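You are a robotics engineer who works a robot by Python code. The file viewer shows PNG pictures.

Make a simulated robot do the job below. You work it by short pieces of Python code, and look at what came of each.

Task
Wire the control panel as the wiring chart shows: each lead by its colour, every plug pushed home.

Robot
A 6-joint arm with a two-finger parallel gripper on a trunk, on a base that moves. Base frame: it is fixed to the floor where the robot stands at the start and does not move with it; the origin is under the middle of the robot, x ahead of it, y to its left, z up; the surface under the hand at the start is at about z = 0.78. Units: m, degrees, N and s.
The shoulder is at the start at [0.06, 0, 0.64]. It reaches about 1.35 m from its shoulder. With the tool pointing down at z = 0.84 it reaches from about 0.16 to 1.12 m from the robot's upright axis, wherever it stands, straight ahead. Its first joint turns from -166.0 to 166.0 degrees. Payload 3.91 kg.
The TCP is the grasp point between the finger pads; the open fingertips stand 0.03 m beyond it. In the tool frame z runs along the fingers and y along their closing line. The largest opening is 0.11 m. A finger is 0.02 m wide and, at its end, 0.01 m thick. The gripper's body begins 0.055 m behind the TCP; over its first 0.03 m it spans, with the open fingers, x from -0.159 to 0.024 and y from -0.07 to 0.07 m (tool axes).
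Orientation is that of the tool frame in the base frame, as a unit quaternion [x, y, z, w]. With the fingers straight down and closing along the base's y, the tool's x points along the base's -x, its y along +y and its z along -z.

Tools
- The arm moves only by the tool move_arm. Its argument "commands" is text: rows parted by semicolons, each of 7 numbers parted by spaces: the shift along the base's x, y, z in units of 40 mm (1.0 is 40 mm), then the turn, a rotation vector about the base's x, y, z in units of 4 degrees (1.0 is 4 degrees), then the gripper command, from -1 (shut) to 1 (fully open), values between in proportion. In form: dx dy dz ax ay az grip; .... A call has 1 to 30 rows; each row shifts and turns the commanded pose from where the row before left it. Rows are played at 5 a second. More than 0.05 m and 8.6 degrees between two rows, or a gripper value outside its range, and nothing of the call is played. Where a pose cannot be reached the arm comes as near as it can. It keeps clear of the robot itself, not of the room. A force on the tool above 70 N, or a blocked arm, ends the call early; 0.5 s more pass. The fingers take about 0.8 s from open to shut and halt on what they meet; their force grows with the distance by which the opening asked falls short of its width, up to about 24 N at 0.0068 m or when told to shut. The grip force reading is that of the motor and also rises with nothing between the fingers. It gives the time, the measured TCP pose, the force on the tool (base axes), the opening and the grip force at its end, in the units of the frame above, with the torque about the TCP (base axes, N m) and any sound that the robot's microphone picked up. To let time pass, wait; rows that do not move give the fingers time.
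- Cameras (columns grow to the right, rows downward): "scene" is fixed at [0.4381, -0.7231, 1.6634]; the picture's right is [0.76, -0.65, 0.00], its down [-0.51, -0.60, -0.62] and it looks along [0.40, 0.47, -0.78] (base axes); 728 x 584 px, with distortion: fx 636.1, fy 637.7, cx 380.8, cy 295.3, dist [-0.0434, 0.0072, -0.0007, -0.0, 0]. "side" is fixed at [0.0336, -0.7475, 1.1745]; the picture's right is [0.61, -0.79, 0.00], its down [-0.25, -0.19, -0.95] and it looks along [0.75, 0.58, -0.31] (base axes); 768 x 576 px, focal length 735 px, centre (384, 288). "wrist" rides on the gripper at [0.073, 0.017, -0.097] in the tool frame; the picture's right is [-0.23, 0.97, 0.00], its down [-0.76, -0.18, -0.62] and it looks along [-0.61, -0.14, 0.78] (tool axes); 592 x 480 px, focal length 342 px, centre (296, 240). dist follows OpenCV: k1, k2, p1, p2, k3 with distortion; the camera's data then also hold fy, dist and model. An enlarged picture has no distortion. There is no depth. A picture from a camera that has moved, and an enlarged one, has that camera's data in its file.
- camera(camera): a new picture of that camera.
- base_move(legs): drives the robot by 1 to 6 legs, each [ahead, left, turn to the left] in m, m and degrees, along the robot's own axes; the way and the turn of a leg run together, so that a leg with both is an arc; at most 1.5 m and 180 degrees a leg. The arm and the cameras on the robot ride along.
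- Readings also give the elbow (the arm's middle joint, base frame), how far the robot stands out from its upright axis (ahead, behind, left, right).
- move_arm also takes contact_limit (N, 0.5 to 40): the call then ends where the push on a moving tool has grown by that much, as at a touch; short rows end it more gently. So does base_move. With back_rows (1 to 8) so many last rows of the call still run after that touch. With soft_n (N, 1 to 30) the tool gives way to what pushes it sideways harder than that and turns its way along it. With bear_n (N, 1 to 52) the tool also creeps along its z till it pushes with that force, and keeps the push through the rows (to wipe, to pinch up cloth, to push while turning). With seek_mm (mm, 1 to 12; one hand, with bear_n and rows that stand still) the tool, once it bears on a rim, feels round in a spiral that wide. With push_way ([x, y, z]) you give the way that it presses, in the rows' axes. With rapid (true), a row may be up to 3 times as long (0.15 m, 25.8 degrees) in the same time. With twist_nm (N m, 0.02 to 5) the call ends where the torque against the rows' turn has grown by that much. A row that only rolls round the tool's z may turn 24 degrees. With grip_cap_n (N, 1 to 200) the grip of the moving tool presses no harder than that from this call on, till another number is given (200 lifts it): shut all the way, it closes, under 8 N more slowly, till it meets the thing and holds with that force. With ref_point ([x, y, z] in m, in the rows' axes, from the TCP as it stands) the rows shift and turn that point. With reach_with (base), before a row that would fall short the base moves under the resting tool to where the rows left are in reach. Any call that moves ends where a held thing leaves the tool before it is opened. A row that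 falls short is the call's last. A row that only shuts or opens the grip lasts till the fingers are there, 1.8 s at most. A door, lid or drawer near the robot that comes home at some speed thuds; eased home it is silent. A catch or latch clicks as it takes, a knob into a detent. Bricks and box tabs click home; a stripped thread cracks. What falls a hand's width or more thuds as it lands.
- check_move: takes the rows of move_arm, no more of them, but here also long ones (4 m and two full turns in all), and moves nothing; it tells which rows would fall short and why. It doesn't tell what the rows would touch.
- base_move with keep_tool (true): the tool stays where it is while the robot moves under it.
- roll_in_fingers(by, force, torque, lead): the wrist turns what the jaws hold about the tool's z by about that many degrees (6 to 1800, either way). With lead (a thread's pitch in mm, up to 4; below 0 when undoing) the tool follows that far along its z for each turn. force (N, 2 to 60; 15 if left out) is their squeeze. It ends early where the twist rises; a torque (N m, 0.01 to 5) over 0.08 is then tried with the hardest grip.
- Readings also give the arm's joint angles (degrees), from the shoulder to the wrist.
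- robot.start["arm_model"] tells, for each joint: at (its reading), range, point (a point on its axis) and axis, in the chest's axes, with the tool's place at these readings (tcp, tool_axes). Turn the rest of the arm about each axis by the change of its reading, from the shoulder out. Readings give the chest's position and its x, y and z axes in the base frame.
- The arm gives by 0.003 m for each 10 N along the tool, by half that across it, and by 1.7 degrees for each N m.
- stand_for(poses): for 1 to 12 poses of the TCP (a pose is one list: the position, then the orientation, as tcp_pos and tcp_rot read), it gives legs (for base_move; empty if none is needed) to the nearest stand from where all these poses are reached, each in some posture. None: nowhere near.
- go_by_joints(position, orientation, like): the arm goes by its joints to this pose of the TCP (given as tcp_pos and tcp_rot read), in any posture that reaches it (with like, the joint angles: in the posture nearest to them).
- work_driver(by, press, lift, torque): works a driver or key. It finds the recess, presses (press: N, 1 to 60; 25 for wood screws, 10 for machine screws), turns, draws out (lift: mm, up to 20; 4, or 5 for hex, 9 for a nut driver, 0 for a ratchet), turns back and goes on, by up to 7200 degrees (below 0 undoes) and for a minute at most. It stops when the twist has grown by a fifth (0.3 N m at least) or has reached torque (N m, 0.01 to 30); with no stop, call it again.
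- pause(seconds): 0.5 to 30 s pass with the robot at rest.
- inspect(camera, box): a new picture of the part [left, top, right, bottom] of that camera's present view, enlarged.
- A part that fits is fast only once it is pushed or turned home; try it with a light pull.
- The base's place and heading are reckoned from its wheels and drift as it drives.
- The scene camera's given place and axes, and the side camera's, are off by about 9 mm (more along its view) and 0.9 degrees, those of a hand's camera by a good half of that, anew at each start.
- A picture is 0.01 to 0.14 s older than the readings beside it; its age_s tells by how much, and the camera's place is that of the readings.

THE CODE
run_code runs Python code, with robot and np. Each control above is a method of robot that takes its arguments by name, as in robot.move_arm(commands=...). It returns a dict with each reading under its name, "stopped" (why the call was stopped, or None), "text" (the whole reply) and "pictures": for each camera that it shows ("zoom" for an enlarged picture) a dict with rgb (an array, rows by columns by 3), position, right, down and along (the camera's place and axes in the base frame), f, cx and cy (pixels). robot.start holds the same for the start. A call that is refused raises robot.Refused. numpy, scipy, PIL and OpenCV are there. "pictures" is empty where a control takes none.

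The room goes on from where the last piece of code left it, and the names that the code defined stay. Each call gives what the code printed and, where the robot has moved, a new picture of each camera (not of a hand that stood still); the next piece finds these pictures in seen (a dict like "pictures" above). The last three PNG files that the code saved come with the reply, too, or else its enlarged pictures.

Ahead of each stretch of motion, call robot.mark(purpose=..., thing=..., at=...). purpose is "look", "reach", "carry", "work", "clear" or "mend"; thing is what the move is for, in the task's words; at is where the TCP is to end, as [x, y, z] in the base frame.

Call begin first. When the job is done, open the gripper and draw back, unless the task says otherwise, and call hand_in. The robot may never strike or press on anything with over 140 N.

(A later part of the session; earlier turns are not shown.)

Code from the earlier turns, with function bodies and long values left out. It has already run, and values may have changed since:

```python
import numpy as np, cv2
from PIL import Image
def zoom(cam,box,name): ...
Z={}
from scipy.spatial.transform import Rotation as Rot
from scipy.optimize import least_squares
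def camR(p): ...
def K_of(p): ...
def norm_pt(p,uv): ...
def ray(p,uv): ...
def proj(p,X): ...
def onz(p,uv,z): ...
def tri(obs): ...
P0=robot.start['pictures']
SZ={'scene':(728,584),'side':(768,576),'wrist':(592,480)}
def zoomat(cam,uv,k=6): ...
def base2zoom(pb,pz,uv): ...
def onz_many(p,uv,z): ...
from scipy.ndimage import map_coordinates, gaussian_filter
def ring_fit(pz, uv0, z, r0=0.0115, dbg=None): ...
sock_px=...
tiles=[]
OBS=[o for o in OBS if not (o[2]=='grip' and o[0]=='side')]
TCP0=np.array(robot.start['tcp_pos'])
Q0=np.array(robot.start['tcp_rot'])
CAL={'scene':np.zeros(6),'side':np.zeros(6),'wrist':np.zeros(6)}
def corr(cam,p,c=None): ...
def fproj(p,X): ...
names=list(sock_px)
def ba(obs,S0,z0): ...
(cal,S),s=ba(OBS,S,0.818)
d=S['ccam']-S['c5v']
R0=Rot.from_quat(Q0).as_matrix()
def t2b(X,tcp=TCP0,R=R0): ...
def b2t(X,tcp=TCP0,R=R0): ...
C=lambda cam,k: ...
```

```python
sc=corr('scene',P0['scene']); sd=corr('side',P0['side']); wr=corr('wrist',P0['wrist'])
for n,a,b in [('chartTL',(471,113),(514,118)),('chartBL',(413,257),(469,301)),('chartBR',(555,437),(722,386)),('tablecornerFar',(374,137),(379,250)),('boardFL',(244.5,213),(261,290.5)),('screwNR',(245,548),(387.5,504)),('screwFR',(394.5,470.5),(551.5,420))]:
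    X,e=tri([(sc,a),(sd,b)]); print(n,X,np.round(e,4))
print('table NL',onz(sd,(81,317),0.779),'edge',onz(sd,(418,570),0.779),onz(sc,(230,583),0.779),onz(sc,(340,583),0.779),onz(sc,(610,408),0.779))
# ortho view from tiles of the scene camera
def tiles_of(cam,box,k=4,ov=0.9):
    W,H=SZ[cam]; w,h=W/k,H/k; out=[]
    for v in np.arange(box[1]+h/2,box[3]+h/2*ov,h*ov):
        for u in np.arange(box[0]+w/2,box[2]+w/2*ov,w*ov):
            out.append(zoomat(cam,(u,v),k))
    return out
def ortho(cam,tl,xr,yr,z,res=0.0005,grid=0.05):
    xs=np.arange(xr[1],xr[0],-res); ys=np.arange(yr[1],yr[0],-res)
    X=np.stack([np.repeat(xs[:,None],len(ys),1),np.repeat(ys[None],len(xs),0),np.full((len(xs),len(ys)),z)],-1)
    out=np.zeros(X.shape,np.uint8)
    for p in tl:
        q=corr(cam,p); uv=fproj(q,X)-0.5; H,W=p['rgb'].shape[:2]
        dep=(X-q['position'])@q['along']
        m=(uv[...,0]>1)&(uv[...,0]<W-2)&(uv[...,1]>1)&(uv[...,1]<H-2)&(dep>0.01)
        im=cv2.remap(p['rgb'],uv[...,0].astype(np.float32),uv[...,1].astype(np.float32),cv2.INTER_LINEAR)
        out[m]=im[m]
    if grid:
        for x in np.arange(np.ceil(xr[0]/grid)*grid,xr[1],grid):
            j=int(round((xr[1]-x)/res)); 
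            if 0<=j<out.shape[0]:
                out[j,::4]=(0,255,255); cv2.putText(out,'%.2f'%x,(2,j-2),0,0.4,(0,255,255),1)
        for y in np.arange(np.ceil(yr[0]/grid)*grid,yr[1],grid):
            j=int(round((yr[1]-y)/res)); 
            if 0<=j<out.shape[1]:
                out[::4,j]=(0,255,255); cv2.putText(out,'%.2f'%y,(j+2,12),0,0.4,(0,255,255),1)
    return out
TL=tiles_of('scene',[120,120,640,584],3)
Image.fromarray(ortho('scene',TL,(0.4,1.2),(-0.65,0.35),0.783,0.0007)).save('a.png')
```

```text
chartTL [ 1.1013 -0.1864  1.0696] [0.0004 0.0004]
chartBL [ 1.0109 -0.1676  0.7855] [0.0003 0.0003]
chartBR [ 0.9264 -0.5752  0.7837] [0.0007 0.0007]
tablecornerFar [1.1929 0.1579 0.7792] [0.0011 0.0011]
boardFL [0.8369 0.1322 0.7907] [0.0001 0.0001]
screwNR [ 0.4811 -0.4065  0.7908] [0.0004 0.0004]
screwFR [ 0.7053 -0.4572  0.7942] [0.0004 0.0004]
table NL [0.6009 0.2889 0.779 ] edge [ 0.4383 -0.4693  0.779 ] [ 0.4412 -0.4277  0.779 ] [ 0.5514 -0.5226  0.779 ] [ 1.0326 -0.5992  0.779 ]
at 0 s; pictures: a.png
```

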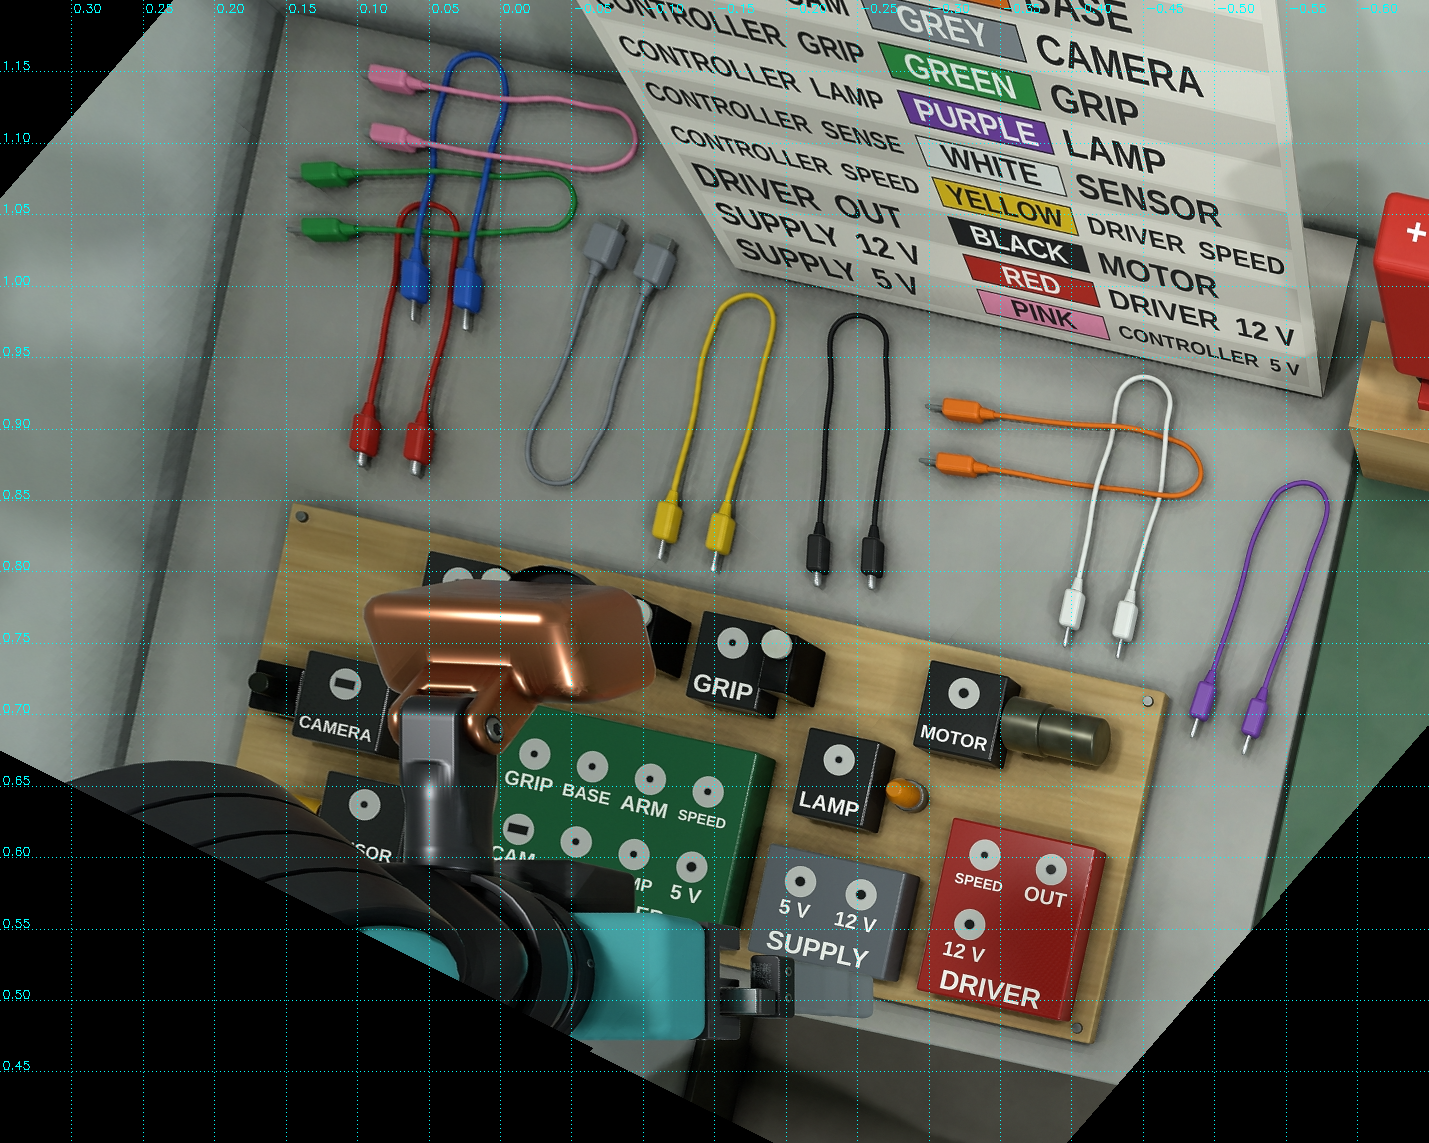

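```python
Z['x1']=zoom('side',[545,335,655,410],'a.png')
Z['x2']=zoom('side',[325,235,465,315],'b.png')
Z['x3']=zoom('scene',[320,150,430,230],'c.png')
```

```text
at 0 s; pictures: a.png, b.png, c.png
```

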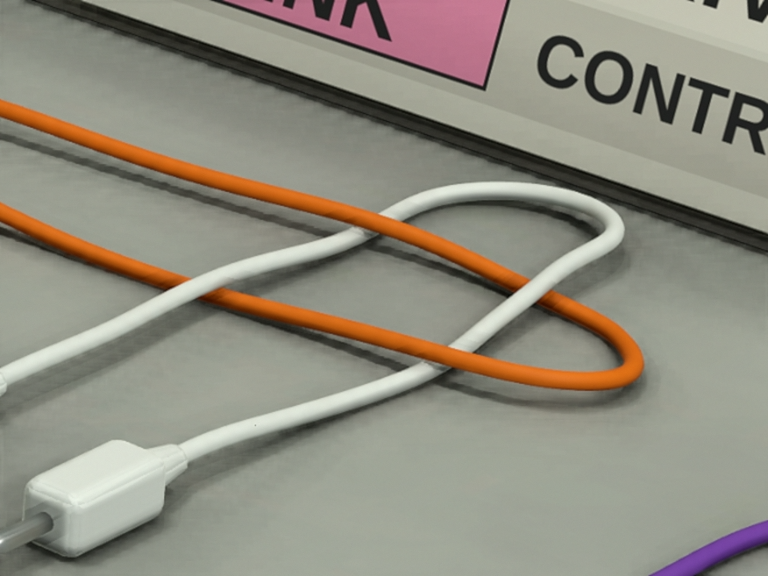

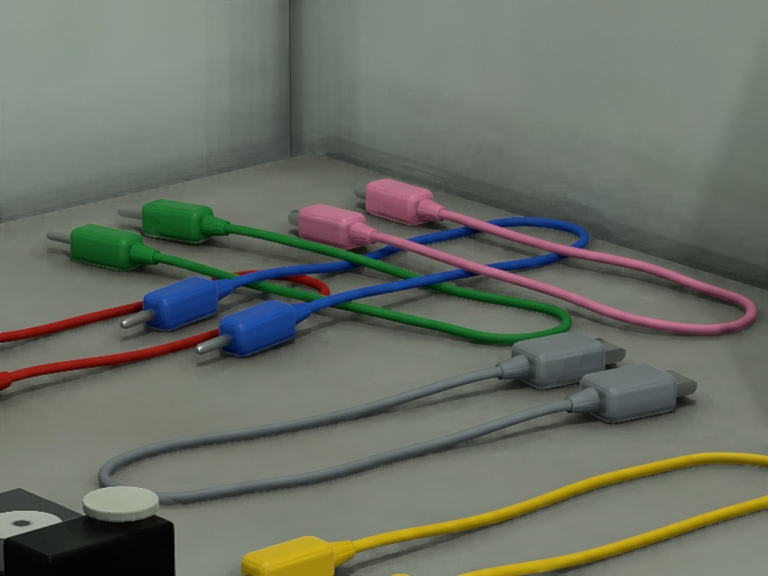

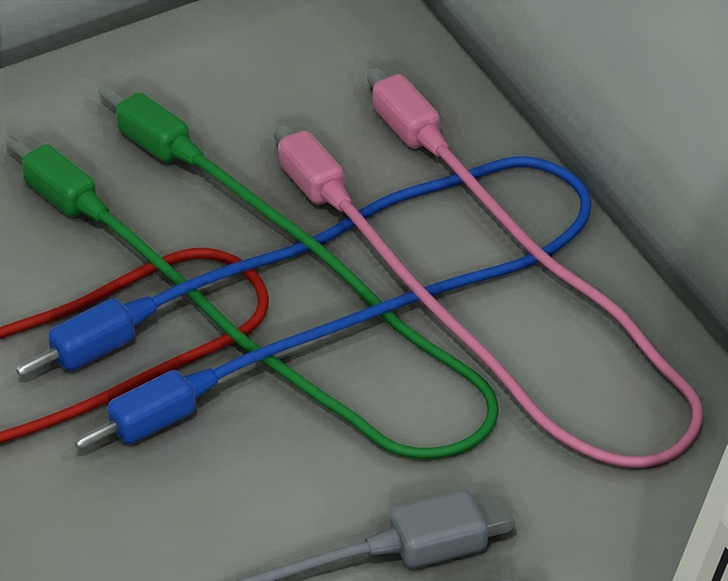

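```python
Z['x4']=zoom('scene',[300,70,460,200],'a.png')
Z['x5']=zoom('side',[300,180,480,300],'b.png')
Z['x6']=zoom('scene',[360,200,420,260],'c.png')
```

```text
at 0 s; pictures: a.png, b.png, c.png
```

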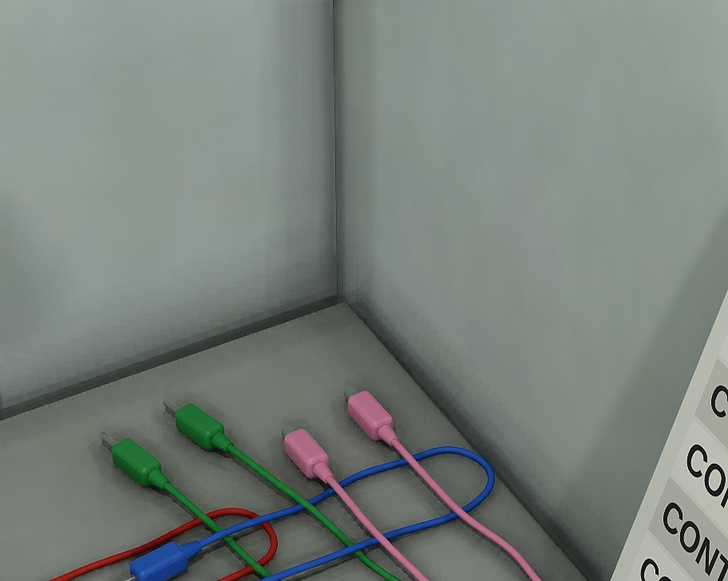

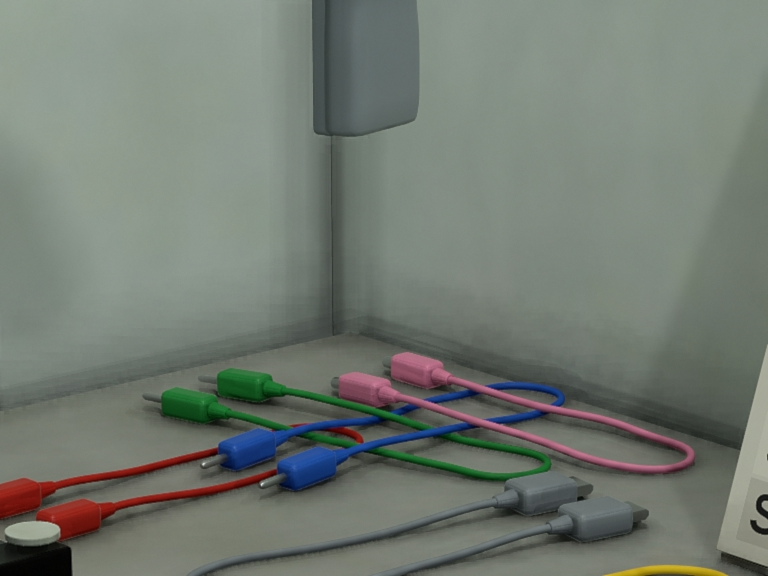

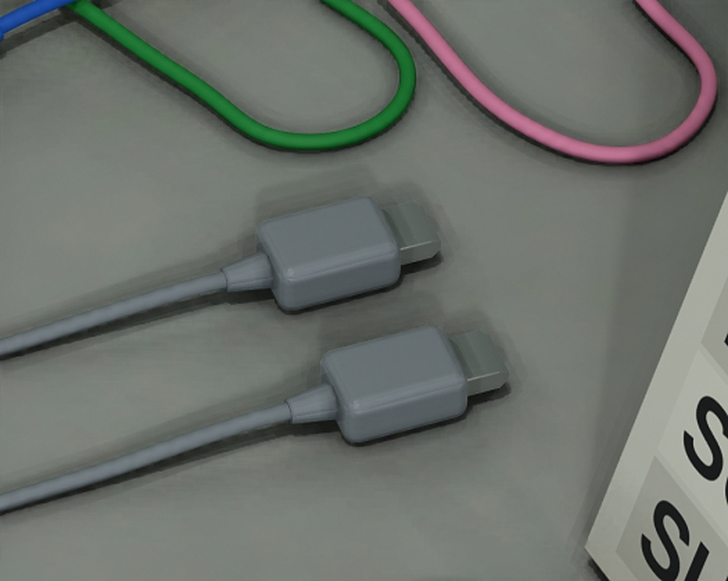

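```python
TH=np.radians(-12.3); EU=np.array([np.cos(TH),np.sin(TH),0]); EV=np.array([-np.sin(TH),np.cos(TH),0]); EZ=np.array([0,0,1.])
def uvz(X): X=np.asarray(X); return np.stack([X@EU,X@EV,X[...,2]],-1)
def xyz(u,v,z): return u*EU+v*EV+z*EZ
def vline(o1,o2):
    (a,va),(b,vb)=ray(*o1),ray(*o2)
    t=np.linalg.solve(np.array([va[:2],-vb[:2]]).T,(b-a)[:2]); return a+t[0]*va
for ya,xa in [(50,334.5),(280,338.5)]:
    print('wall corner',uvz(vline((C('scene','x4'),(xa,ya)),(C('side','x5'),(332,250)))))
print('table corner',uvz(tri([(C('scene','x4'),(344,303)),(C('side','x5'),(349,332))])[0]))
print('chart',uvz(np.array([[1.1013,-0.1864,1.0696],[1.0109,-0.1676,0.7855],[0.9264,-0.5752,0.7837]])))
for n in names: print(n,uvz(S[n]))

import itertools
# plug frame: x toward the pin, origin at the body's centre, z up when lying
def plug_caps(D):
    hl,hw,hh,rr,rp,lp=D['hl'],D['hw'],D['hh'],D['rr'],D['rp'],D['lp']
    c=np.array(list(itertools.product([-1,1],repeat=3)))*np.array([hl-rr,hw-rr,hh-rr])
    ed=[(i,j) for i in range(8) for j in range(i+1,8) if np.count_nonzero(c[i]-c[j])==1]
    return c,ed
def hits_box(o,P,R,t,lo,hi):
    # does the segment from o to each P pass through the box lo..hi (frame R,t)
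    a=(o-t)@R; b=(P-t)@R; d=b-a
    with np.errstate(divide='ignore',invalid='ignore'):
        t1=(lo-a)/d; t2=(hi-a)/d
    tn=np.nanmax(np.minimum(t1,t2),axis=1); tf=np.nanmin(np.maximum(t1,t2),axis=1)
    return (tn<tf)&(tn<0.9995)&(tf>0)
def sil_points(D,R,t,o,occ=()):
    c,ed=plug_caps(D); cw=c@R.T+t; out=[]
    def tang(A,e,r):
        w=A-o; w=w-(w@e)*e; L=np.linalg.norm(w); w/=L; s=np.cross(e,w); k=r/L
        return [-k*w+sg*np.sqrt(1-k*k)*s for sg in (1,-1)]
    for i,j in ed:
        e=cw[j]-cw[i]; L=np.linalg.norm(e); e/=L
        for N in tang(cw[i],e,D['rr']):
            if ((cw-cw[i])@N).max()<1e-7:
                for s in np.linspace(0.08,0.92,max(4,int(L/0.0013))):
                    out.append(('b',i,j,s,N,cw[i]+s*L*e+D['rr']*N))
    if not D.get('usb'):
        e=R[:,0]; A=t+e*D['hl']; B=t+e*(D['hl']+D['lp']-D['rp'])
        for N in tang(A,e,D['rp']):
            for s in np.linspace(0.1,0.8,8): out.append(('p',0,0,s,N,A+s*(B-A)+D['rp']*N))
        w=(B-o)/np.linalg.norm(B-o); ee=e-(e@w)*w; ee/=np.linalg.norm(ee); ss=np.cross(w,ee)
        for an in (-0.5,-0.25,0,0.25,0.5):
            N=np.cos(an)*ee+np.sin(an)*ss; out.append(('t',0,0,1.0,N,B+D['rp']*N))
    P=np.array([q[5] for q in out]); keep=np.ones(len(out),bool)
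    h=np.array([D['hl'],D['hw'],D['hh']])
    isb=np.array([q[0]=='b' for q in out])
    keep&=~(hits_box(o,P,R,t,-h,h)&~isb)
    far=o+(P-o)*1.2
    pw=D.get('pw',D['rp'])+0.0007
    keep&=~(hits_box(o,far,R,t,np.array([D['hl'],-pw,-D['rp']-0.0007]),np.array([D['hl']+D['lp'],pw,D['rp']+0.0007]))&isb)
    keep&=~(hits_box(o,far,R,t,np.array([-D['hl']-0.012,-0.004,-0.004]),np.array([-D['hl'],0.004,0.004]))&isb)
    for Rb,tb,lo,hi in occ: keep&=~hits_box(o,P,Rb,tb,lo,hi)
    return [q for q,k in zip(out,keep) if k]
def model_pts(D,R,t,sp):
    c,_=plug_caps(D); X=[];r=[]
    for ty,i,j,s,N,_ in sp:
        if ty=='b': X.append(c[i]+s*(c[j]-c[i])); r.append(D['rr'])
        else: X.append(np.array([D['hl']+s*(D['lp']-D['rp']),0,0])); r.append(D['rp'])
    return np.array(X)@R.T+t+np.array(r)[:,None]*np.array([q[4] for q in sp])
def edge_meas(q,img,sp,span):
    P=np.array([s[5] for s in sp]); N=np.array([s[4] for s in sp])
    u=fproj(q,P); n=fproj(q,P+N*0.001)-u; sc_=np.linalg.norm(n,axis=1); n/=sc_[:,None]
    ts=np.linspace(-span,span,41)*1000
    U=u[:,None]+n[:,None]*(ts[None]*sc_[:,None])[...,None]
    I=np.stack([map_coordinates(img[...,k],[U[...,1]-0.5,U[...,0]-0.5],order=1,mode='nearest') for k in range(3)],-1)
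    I=np.concatenate([I*0.5,(I-I.mean(-1,keepdims=True))*1.5],-1)
    G=np.linalg.norm(np.gradient(I,axis=1),axis=2)/((ts[1]-ts[0])*sc_[:,None])
    Gw=G*np.exp(-0.5*(ts/(span*1000*0.8))**2)
    j=Gw.argmax(1); H,W=img.shape[:2]
    ok=(j>0)&(j<40)&(G[np.arange(len(j)),j]>1.5)&(u[:,0]>3)&(u[:,0]<W-3)&(u[:,1]>3)&(u[:,1]<H-3)
    return U[np.arange(len(j)),j],n,sc_,ok
def fit_plug(views,posef,x0,sig,spans=(0.002,0.0012,0.0008,0.0005),occ=(),prior=None):
    # views: corrected pictures; posef(x)->(D,R,t)
    x=np.array(x0,float); sig=np.array(sig,float); xp=np.array(x0 if prior is None else prior,float)
    imgs=[gaussian_filter(np.sqrt(v['rgb'].astype(float)*255),(0.9,0.9,0)) for v in views]
    for span in spans:
        D,R,t=posef(x); M=[]
        for v,im in zip(views,imgs):
            sp=sil_points(D,R,t,v['position'],occ)
            if len(sp)<2: continue
            u,n,s_,ok=edge_meas(v,im,sp,span)
            if ok.sum()<2: continue
            M.append((v,[q for q,k in zip(sp,ok) if k],u[ok],n[ok],s_[ok]))
        def f(x):
            D,R,t=posef(x)
            return np.concatenate([((fproj(v,model_pts(D,R,t,sp))-u)*n).sum(1)/s_/0.12 for v,sp,u,n,s_ in M]+[(x-xp)/sig])
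        s=least_squares(f,x,loss='cauchy',f_scale=max(1,span/0.0005),x_scale=sig); x=s.x
    r=np.abs(s.fun[:-len(x)])*0.12
    cov=np.linalg.pinv(s.jac.T@s.jac)
    return x,dict(n=len(r),inl=int((r<0.25).sum()),med=round(float(np.median(r)),3),sd=np.sqrt(np.diag(cov)))
def overlay(views,D,R,t,occ=(),size=360,extra=()):
    out=[]
    for v in views:
        c=fproj(v,t+R[:,0]*0.004); k=v['f']/np.linalg.norm(t-v['position']); half=0.033*k; s=size/2/half
        A=np.array([[s,0,size/2-s*(c[0]-0.5)],[0,s,size/2-s*(c[1]-0.5)]])
        im=cv2.warpAffine(v['rgb'],A,(size,size),flags=cv2.INTER_CUBIC)
        sp=sil_points(D,R,t,v['position'],occ)
        for q in sp:
            u=(fproj(v,q[5])-c)*s+size/2; cv2.circle(im,(int(round(u[0])),int(round(u[1]))),1,(0,255,255),-1)
        for X in extra:
            u=(fproj(v,X)-c)*s+size/2; cv2.circle(im,(int(round(u[0])),int(round(u[1]))),2,(255,0,255),-1)
        out.append(im)
    return np.hstack(out)
def Rz(a): return Rot.from_euler('z',a,degrees=True).as_matrix()
def look(cam,X,k=6):
    pb=corr(cam,P0[cam]) if cam!='wrist' else WR()
    return corr(cam,zoomat(cam,proj(pb,X)[0],k))
def WR(): return corr('wrist',robot.camera(camera='wrist')['pictures']['wrist'])
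rows=[]
for t0,yaw in [([0.709,-0.493,0.786],160.5),([0.697,-0.529,0.786],160.5)]:
    vs=[look(c,t0) for c in ('scene','side','wrist')]
    def pf(x): return dict(hl=x[4],hw=x[5],hh=x[6],rr=x[7],rp=x[8],lp=x[9]),Rz(x[3]),x[:3]
    x,info=fit_plug(vs,pf,t0+[yaw,0.013,0.007,0.007,0.0022,0.002,0.013],[0.003]*3+[5]+[0.002]*6,spans=(0.002,0.0015,0.001,0.0007,0.0005))
    print(x,info); rows.append(overlay(vs,*pf(x)))
Image.fromarray(np.vstack(rows)).save('a.png')
```

```text
wall corner [1.1427 0.4264 0.9063]
wall corner [1.1446 0.4288 0.7729]
table corner [1.1342 0.4036 0.7794]
chart [[ 1.1157  0.0525  1.0696]
 [ 1.0234  0.0516  0.7855]
 [ 1.0277 -0.3646  0.7837]]
drv12 [ 0.6098 -0.2172  0.8131]
drvspeed [ 0.6578 -0.2171  0.8131]
drvout [ 0.6578 -0.2631  0.8131]
sup5 [ 0.6138 -0.0992  0.8131]
sup12 [ 0.6138 -0.1411  0.8131]
lamp [ 0.6997 -0.1072  0.8131]
motor [ 0.7617 -0.1801  0.8131]
c5v [ 0.6077 -0.0253  0.8131]
clamp [0.6077 0.0147 0.8131]
csense [0.6077 0.0547 0.8131]
ccam [0.6077 0.0947 0.8131]
cspeed [ 0.6598 -0.0252  0.8131]
carm [0.6598 0.0148 0.8131]
cbase [0.6598 0.0548 0.8131]
cgrip [0.6598 0.0948 0.8131]
grip [ 0.7616 -0.0201  0.8131]
arm [0.7617 0.0748 0.8131]
base [0.7617 0.1697 0.8131]
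camera [0.6787 0.2298 0.8131]
sensor [0.6017 0.1997 0.8131]
[  0.7088  -0.4924   0.7851 162.5404   0.0129   0.0059   0.0062   0.0034   0.0015   0.0125] {'n': 168, 'inl': 156, 'med': 0.028, 'sd': array([0.0001, 0.    , 0.    , 0.1047, 0.0001, 0.    , 0.0001, 0.0003, 0.    , 0.0001])}
[  0.6969  -0.5284   0.785  162.0531   0.0128   0.0059   0.0059   0.0031   0.0017   0.0123] {'n': 166, 'inl': 152, 'med': 0.03, 'sd': array([0.0001, 0.    , 0.    , 0.0878, 0.0002, 0.0001, 0.0002, 0.0004, 0.    , 0.0002])}
at 0 s; pictures: a.png
```

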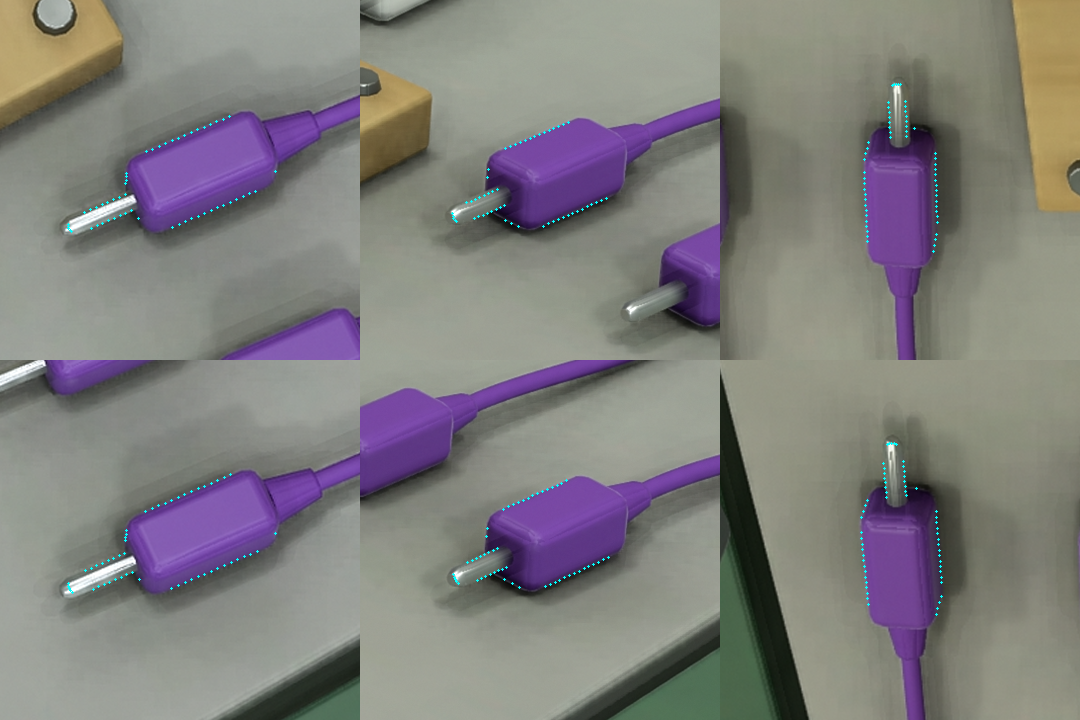

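```python
def orthob(pics,ur,vr,z,res=0.0005,grid=0.02,lab=1):
    us=np.arange(ur[1],ur[0],-res); vs=np.arange(vr[1],vr[0],-res)
    X=us[:,None,None]*EU+vs[None,:,None]*EV+z*EZ
    out=np.zeros(X.shape,np.uint8)
    for q in pics:
        uv=fproj(q,X)-0.5; H,W=q['rgb'].shape[:2]; dep=(X-q['position'])@q['along']
        m=(uv[...,0]>1)&(uv[...,0]<W-2)&(uv[...,1]>1)&(uv[...,1]<H-2)&(dep>0.01)
        im=cv2.remap(q['rgb'],uv[...,0].astype(np.float32),uv[...,1].astype(np.float32),cv2.INTER_LINEAR); out[m]=im[m]
    if grid:
        for x in np.arange(np.ceil(ur[0]/grid)*grid,ur[1],grid):
            j=int(round((ur[1]-x)/res))
            if 0<=j<out.shape[0]: out[j,::5]=(0,255,255); cv2.putText(out,'%.2f'%x,(2,j-2),0,0.4,(0,255,255),1)
        for y in np.arange(np.ceil(vr[0]/grid)*grid,vr[1],grid):
            j=int(round((vr[1]-y)/res))
            if 0<=j<out.shape[1]: out[::5,j]=(0,255,255); cv2.putText(out,'%.2f'%y,(j+2,12),0,0.35,(0,255,255),1)
    return out
ZS=S['motor'][2]
a=orthob([corr('scene',p) for p in TL],(0.52,0.84),(-0.34,0.34),ZS)
WT=tiles_of('wrist',[220,50,592,270],3)
b=orthob([corr('wrist',p) for p in WT],(0.52,0.84),(-0.34,0.34),ZS)
Image.fromarray(np.vstack([a,b])).save('a.png')
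rows=[]
for t0,yaw,rp,lp in [([0.812,-0.222,0.785],179,0.0027,0.011),([0.810,-0.260,0.785],179,0.0027,0.011),([0.833,-0.117,0.785],171,0.0017,0.014)]:
    vs=[look(c,t0) for c in ('scene','side','wrist')]
    def pf(x): return dict(hl=x[4],hw=x[5],hh=x[6],rr=0.0025,rp=x[7],lp=x[8]),Rz(x[3]),x[:3]
    x,info=fit_plug(vs,pf,t0+[yaw,0.012,0.006,0.006,rp,lp],[0.003]*3+[5]+[0.001]*5,spans=(0.002,0.0015,0.001,0.0007,0.0005))
    print(x,info); rows.append(overlay(vs,*pf(x)))
Image.fromarray(np.vstack(rows)).save('b.png')
```

```text
[  0.811   -0.2238   0.7854 176.6997   0.0126   0.0058   0.0056   0.0028   0.0097] {'n': 165, 'inl': 163, 'med': 0.024, 'sd': array([0.0001, 0.    , 0.    , 0.0921, 0.0001, 0.    , 0.    , 0.    , 0.0001])}
[  0.8089  -0.2617   0.7854 176.7643   0.0127   0.0058   0.0056   0.0028   0.0092] {'n': 165, 'inl': 161, 'med': 0.025, 'sd': array([0.0001, 0.    , 0.    , 0.0898, 0.0001, 0.    , 0.    , 0.    , 0.0002])}
[  0.8333  -0.1184   0.7854 168.8261   0.0125   0.0059   0.0055   0.0012   0.0133] {'n': 121, 'inl': 113, 'med': 0.023, 'sd': array([0.0001, 0.    , 0.    , 0.1203, 0.0001, 0.    , 0.    , 0.    , 0.0001])}
at 0 s; pictures: a.png, b.png
```

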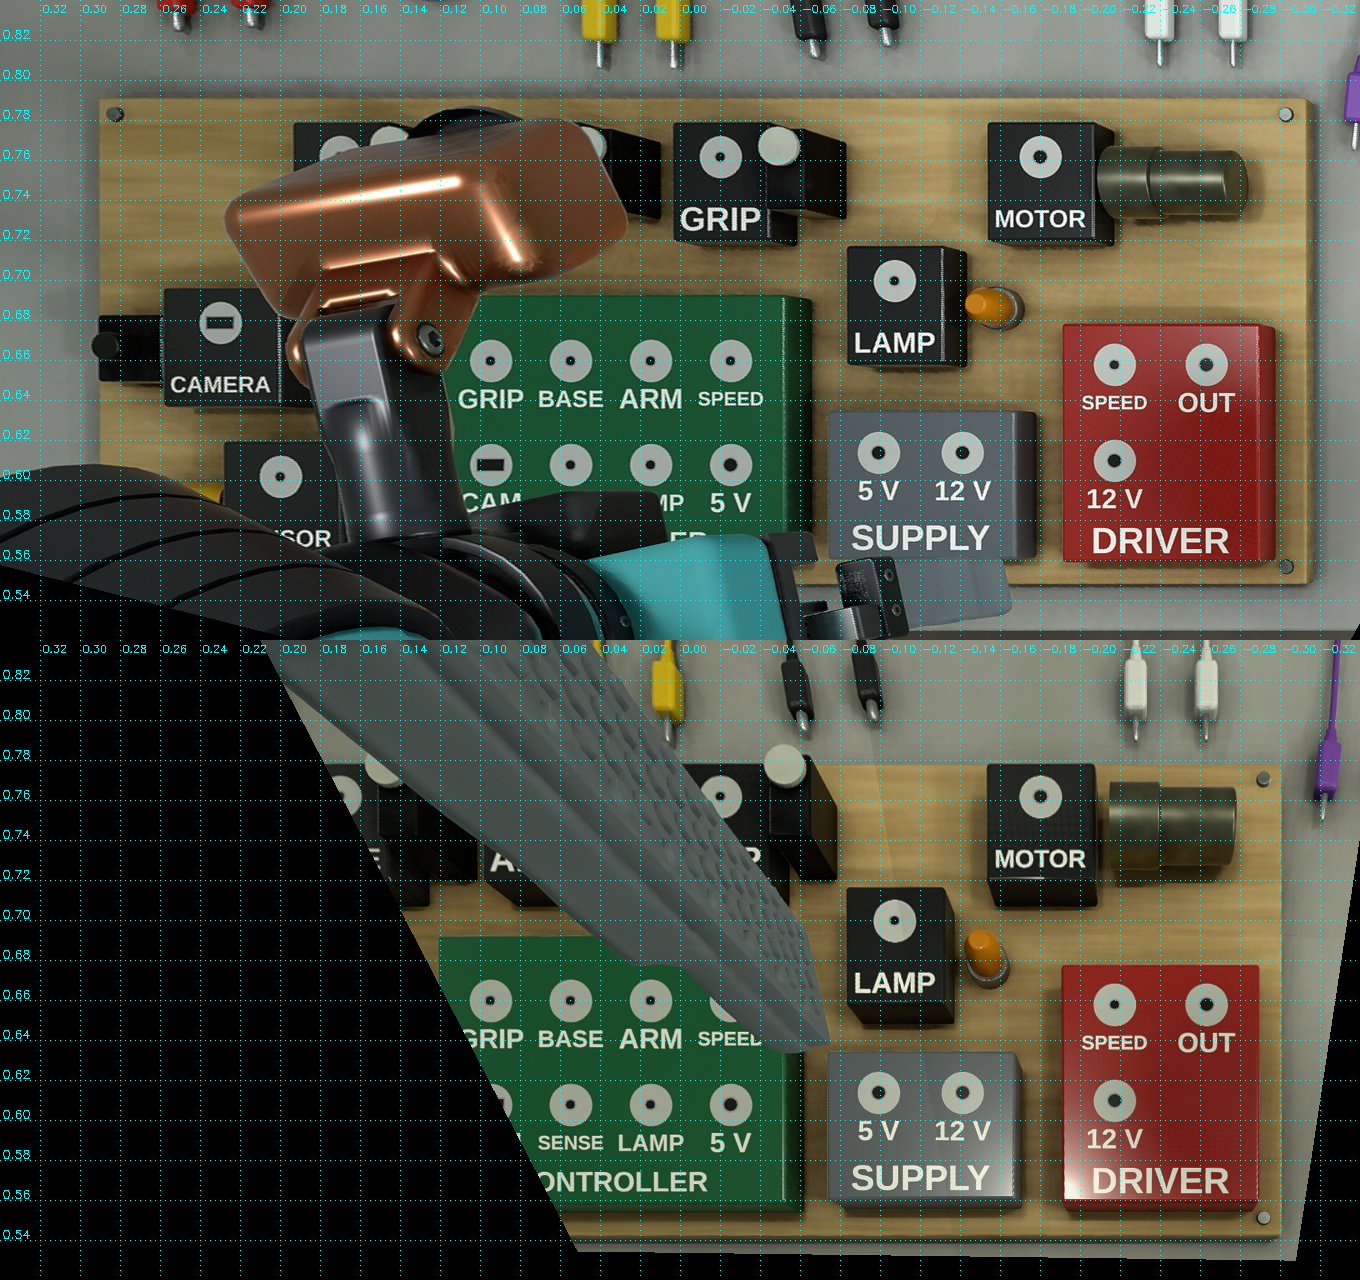

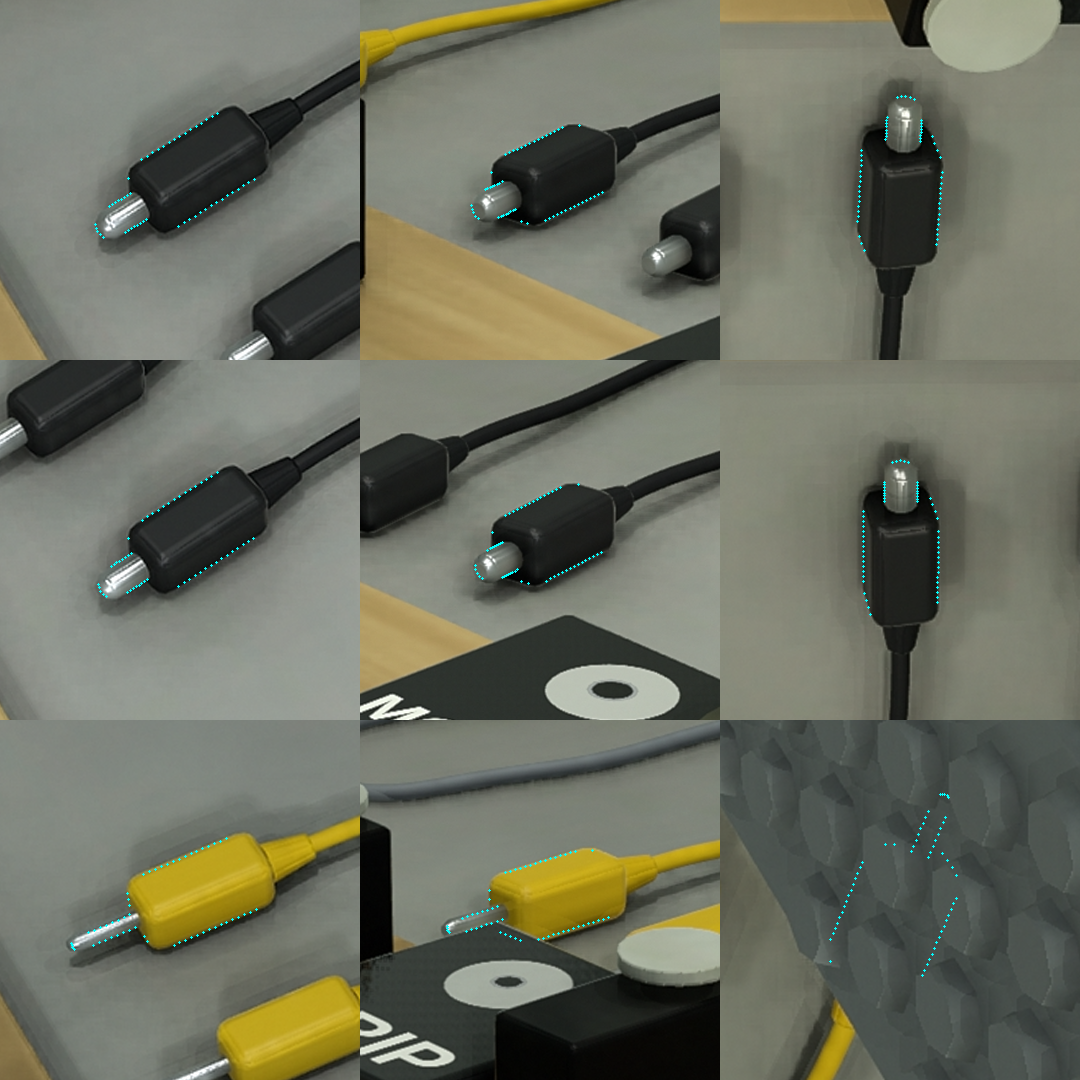

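```python
from scipy.interpolate import PchipInterpolator
ZT=0.7795
DIM={'thin':dict(hl=0.0125,hw=0.0059,hh=0.0057,rr=0.0025,rp=0.00165,lp=0.0138),
     'thick':dict(hl=0.0125,hw=0.0059,hh=0.0057,rr=0.0025,rp=0.00275,lp=0.0096)}
GZ=0.0252; GP=np.array([0,0,GZ]); PSI=167.7
def Rpt(psi,t,roll=0):
    h=np.array([np.cos(np.radians(psi)),np.sin(np.radians(psi)),0]); c,s=np.cos(np.radians(t)),np.sin(np.radians(t))
    x=h*c-EZ*s; z=-EZ*c-h*s; R=np.array([x,np.cross(z,x),z]).T
    return Rot.from_rotvec(h*np.radians(roll)).as_matrix()@R
def pt_of(R):
    y=R[:,1]; psi0=np.degrees(np.arctan2(y[0],-y[1]))%360
    s=least_squares(lambda a:Rot.from_matrix(Rpt(*a)@R.T).as_rotvec(),[psi0,np.degrees(np.arcsin(-R[2,0])),0]); return s.x
RCT=camR(P0['wrist'])@R0   # camera axes in the tool frame
ST={}
def upd(r):
    ST['r']=r; ST['p']=np.array(r['tcp_pos']); ST['R']=Rot.from_quat(r['tcp_rot']).as_matrix()
    if 'wrist' in r.get('pictures',{}): ST['R']=camR(r['pictures']['wrist']).T@RCT
    ST['G']=ST['p']+ST['R']@GP; ST['a']=pt_of(ST['R'])
upd(robot.start); ST['w']=0.11
def status():
    r=ST['r']; print('t',r['time_s'],'G(uvz)',uvz(ST['G']),'ang',np.round(ST['a'],2),'F',r['wrist_force'],'w',r['grip_width'],'gf',r['grip_force'],'stop',r['stopped'],'J',r['joint angles'])
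    for l in r['text'].split('\n'):
        if any(k in l for k in ('sound','mean','heard','click','thud','short','touch')): print('   ',l)
def box_pts(lo,hi,n=(3,5,3)):
    return np.array(list(itertools.product(*[np.linspace(a,b,k) for a,b,k in zip(lo,hi,n)])))
def hand_pts(w):
    w=max(w,0.012)/2
    H={'finger':np.vstack([box_pts([-.01,w,0],[.01,w+.01,.03],(2,2,4)),box_pts([-.01,-w-.01,0],[.01,-w,.03],(2,2,4)),box_pts([-.01,w,-.055],[.01,w+.016,0],(2,2,4)),box_pts([-.01,-w-.016,-.055],[.01,-w,0],(2,2,4))]),
       'body':box_pts([-.024,-.07,-.11],[.024,.07,-.055],(2,9,3)),
       'copper':np.array([[x,y,z] for x,z in [(-.125,-.053),(-.15,-.053),(-.159,-.068),(-.13,-.125),(-.105,-.11),(-.145,-.1)] for y in np.linspace(-.03,.05,5)]),
       'cam':np.array([[x,y,z] for x,z in [(.083,-.089),(.102,-.11),(.085,-.13),(.062,-.108)] for y in (-.003,.018,.038)])}
    an=np.linspace(0,2*np.pi,12,endpoint=False)
    H['wrist']=np.array([[r*np.cos(a),r*np.sin(a),z] for z,r in [(-.14,.055),(-.17,.075),(-.205,.08),(-.25,.07)] for a in an])
    return H
BOX={'motor':(.72,.779,-.206,-.154,.8131),'can':(.725,.768,-.28,-.21,.826),'grip':(.72,.779,-.043,.003,.8131),'arm':(.72,.779,.052,.098,.8131),'base':(.72,.779,.147,.193,.8131),
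 'sv1':(.73,.775,-.068,-.046,.827),'sv2':(.73,.775,.027,.049,.827),'sv3':(.73,.775,.122,.144,.827),'lamp':(.658,.717,-.131,-.083,.8131),'led':(.672,.696,-.165,-.14,.82),
 'drv':(.56,.678,-.29,-.191,.8131),'sup':(.56,.635,-.167,-.074,.8131),'ctl':(.56,.693,-.052,.121,.8131),'camb':(.637,.696,.2,.258,.8131),'lens':(.645,.68,.26,.295,.825),'sens':(.56,.619,.17,.228,.8131),
 'board':(.55,.794,-.305,.305,.7912),'holder':(.96,1.12,-.70,-.385,.95)}
def clearance(p,R,w):
    out={}
    for k,Pt in hand_pts(w).items():
        Q=uvz(Pt@R.T+p); d={'table':np.where(Q[:,0]>0.52,Q[:,2]-ZT,1).min(),'back':(1.143-Q[:,0]).min(),'left':(0.427-Q[:,1]).min()}
        dc=(1.024+(np.clip(Q[:,2],.78,1.07)-.785)*0.32-Q[:,0])*0.95; dv=np.maximum(Q[:,1]-0.053,-0.366-Q[:,1]); dz=Q[:,2]-1.07
        A=np.stack([dc,dv,dz],1); d['chart']=np.where(A.max(1)>0,np.linalg.norm(np.maximum(A,0),axis=1),A.max(1)).min()
        for n,(u0,u1,v0,v1,z1) in BOX.items():
            A=np.stack([np.maximum(u0-Q[:,0],Q[:,0]-u1),np.maximum(v0-Q[:,1],Q[:,1]-v1),Q[:,2]-z1],1)
            d[n]=np.where(A.max(1)>0,np.linalg.norm(np.maximum(A,0),axis=1),A.max(1)).min()
        n=min(d,key=d.get); out[k]=(round(float(d[n]),4),n)
    return out
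def W(G,psi=None,t=None,w=None,v=0.18,roll=0,T=None): return dict(G=np.array(G,float),psi=psi,t=t,w=w,v=v,roll=roll,T=T)
def plan(wps,hold=0,start=None):
    K=[np.r_[ST['G'],ST['a'],ST['w']]] if start is None else [np.array(start)]; T=[0.]
    for i,q in enumerate(wps):
        l=K[-1]; k=np.r_[q['G'],l[3] if q['psi'] is None else q['psi'],l[4] if q['t'] is None else q['t'],l[5] if q['roll'] is None else q['roll'],l[6] if q['w'] is None else q['w']]
        dt=max(np.linalg.norm(k[:3]-l[:3])/q['v'],np.linalg.norm(k[3:6]-l[3:6])/30,0.2)
        if i==0 or i==len(wps)-1: dt*=1.3
        if q['T']: dt=q['T']
        K.append(k); T.append(T[-1]+dt)
    K=np.array(K); T=np.array(T)
    for stretch in np.arange(1,3,0.05):
        n=int(np.ceil(T[-1]*stretch/0.2-1e-6)); Ts=T/T[-1]*n
        f=PchipInterpolator(np.r_[-1,Ts,n+1],np.vstack([K[0],K,K[-1]])); Y=f(np.arange(n+1))
        Rs=[Rpt(*y[3:6]) for y in Y]; Ps=np.array([y[:3]-R@GP for y,R in zip(Y,Rs)])
        dP=np.diff(Ps,axis=0); dR=np.array([Rot.from_matrix(b@a.T).as_rotvec(degrees=True) for a,b in zip(Rs[:-1],Rs[1:])])
        if np.linalg.norm(dP,axis=1).max()<0.0495 and np.linalg.norm(dR,axis=1).max()<8.5: break
    rows=np.c_[dP/0.04,dR/4,np.clip(Y[1:,6]/0.055-1,-1,1)]
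    if hold: rows=np.vstack([rows,np.tile(np.r_[np.zeros(6),rows[-1,6]],(hold,1))])
    cl={}
    for p,R,y in zip(Ps[1:],Rs[1:],Y[1:]):
        for k,v in clearance(p,R,y[6]).items():
            if k not in cl or v[0]<cl[k][0]: cl[k]=v
    return dict(rows=rows,end=K[-1],cl=cl,Y=Y)
def txt(rows): return '; '.join(' '.join('%.5f'%x for x in r) for r in rows)
def go(wps,hold=0,dry=False,quiet=False,**kw):
    pl=plan(wps,hold); rows=pl['rows']
    bad={k:v for k,v in pl['cl'].items() if v[0]<(0.0003 if k=='finger' else 0.008)}
    if dry:
        print(len(rows),'rows',pl['cl'])
        print(robot.check_move(commands=txt(rows[:30]))['text']); return pl
    if bad and not kw.pop('force',False): raise Exception('clearance %s'%bad)
    kw.pop('force',None)
    for i in range(0,len(rows),30):
        r=robot.move_arm(commands=txt(rows[i:i+30]),**kw); upd(r); ST['w']=pl['end'][6]
        if r['stopped']: break
    ST['aim']=pl['end']
    if not quiet:
        status(); print('   err mm',np.round(uvz(ST['G']-pl['end'][:3])*1000,2),np.round(ST['a']-pl['end'][3:6],2))
    return r
def grasp_G(c,yaw,phi,back=0.0035,gap=0.0015):
    # grip point for a lying plug with centre c; phi: lean with the copper side down
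    h=np.array([np.cos(np.radians(yaw)),np.sin(np.radians(yaw)),0]); f=np.radians(abs(phi))
    G=np.array(c,float)-h*back; G[2]=c[2]-0.0058+gap+0.01*np.sin(f)+(0.03-GZ)*np.cos(f)
    return G
K2=np.array([0.8089,-0.2617,0.7853]); Gk=grasp_G(K2,176.8,10); print(Gk,uvz(Gk))
w1=[W(Gk+[-0.06,-0.015,0.11],177,-7,0.04),W(Gk+[0.004,0,0.04],176.8,-10,0.028,v=0.12)]
pl=go(w1,dry=True)
print(clearance(Gk-Rpt(176.8,-10)@GP,Rpt(176.8,-10),0.028))
```

```text
[ 0.8124 -0.2619  0.7875] [ 0.8495 -0.0828  0.7875]
17 rows {'finger': (0.0415, 'table'), 'body': (0.1042, 'sv1'), 'copper': (0.0279, 'chart'), 'cam': (0.1278, 'sv1'), 'wrist': (0.1282, 'chart')}
every row is in reach
{'finger': (0.0015, 'table'), 'body': (0.0728, 'sv1'), 'copper': (0.0194, 'chart'), 'cam': (0.0877, 'sv1'), 'wrist': (0.1198, 'chart')}
at 0 s; pictures: scene, wrist, side
```

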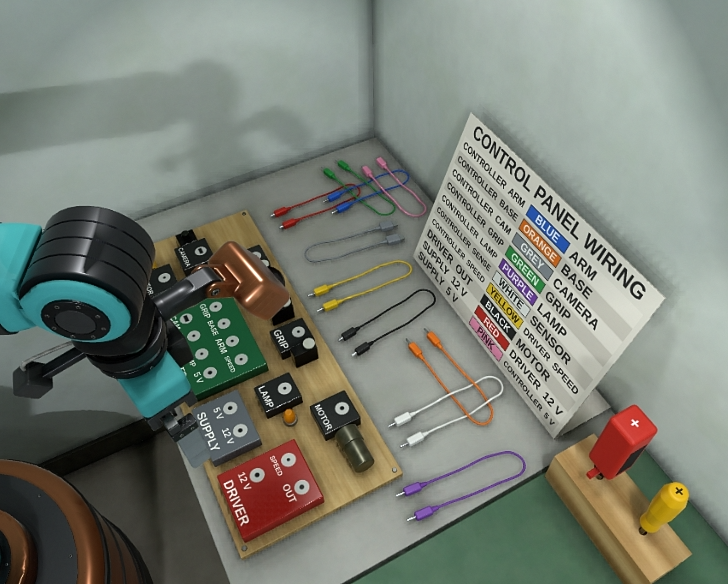

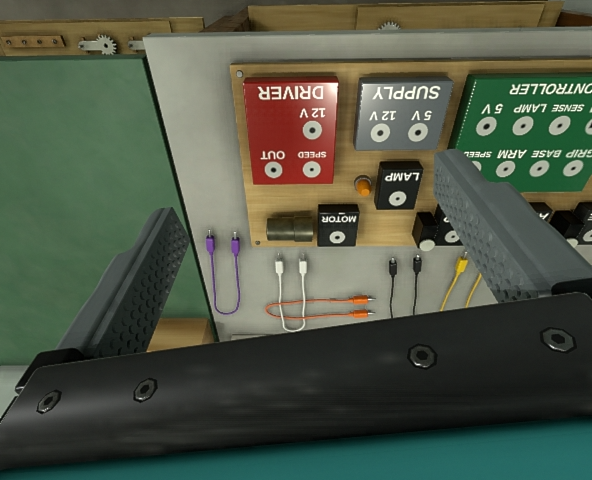

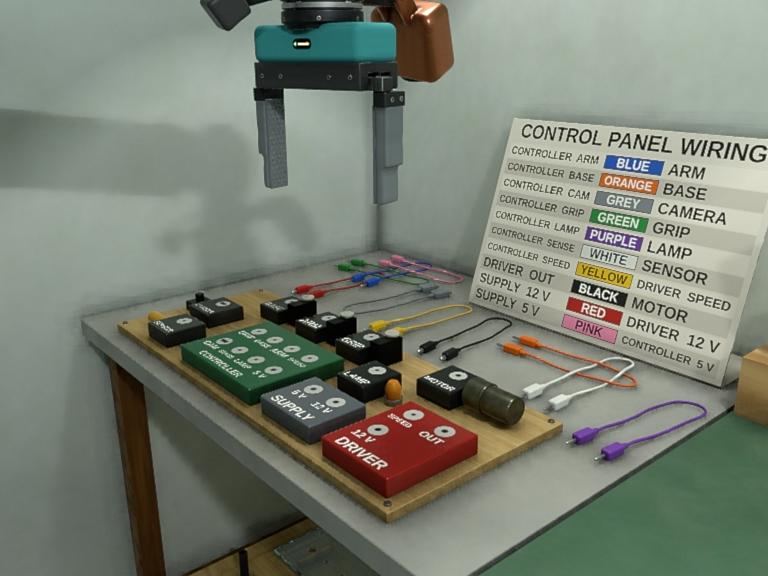

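```python
def tcp_at(G,psi,t): return [round(float(x),4) for x in (np.array(G)-Rpt(psi,t)@GP)]
robot.mark(purpose='reach',thing='black lead, first plug',at=tcp_at(Gk,176.8,-10))
r=go(w1); print(r['text'])
```

```text
t 4.7 G(uvz) [ 0.8528 -0.0817  0.8295] ang [177.03  -9.86   0.26] F [0.1, 0.4, 0.4] w 0.0286 gf 0.0 stop None J [18.3, 24.9, 0.0, 80.1, -2.8, 84.1, -14.9]
   err mm [-0.68  0.27  2.01] [0.23 0.14 0.26]
time_s: 4.7
tcp_pos: [0.8201, -0.2616, 0.8543]
tcp_rot: [0.026, 0.996, 0.0, -0.086]
wrist_force: [0.1, 0.4, 0.4]
wrist_torque: [-0.03, -0.02, 0.0]
grip_width: 0.0286
grip_force: 0.0
joint angles: [18.3, 24.9, 0.0, 80.1, -2.8, 84.1, -14.9]
elbow: [0.3375, -0.0918, 1.1563]
joints allow a turn about the tool's z of: [180.0, -150.0]
robot x, y, heading: [0.0038, -0.0023, 0.1]
stands out: [0.994, 0.305, 0.305, 0.32]
chest position: [0.0628, -0.0006, 0.6386]
chest axes: [[1.0, 0.0, -0.0048], [0.0, 1.0, 0.0013], [0.0048, -0.0013, 1.0]]
at 5 s; pictures: scene, wrist, side
```

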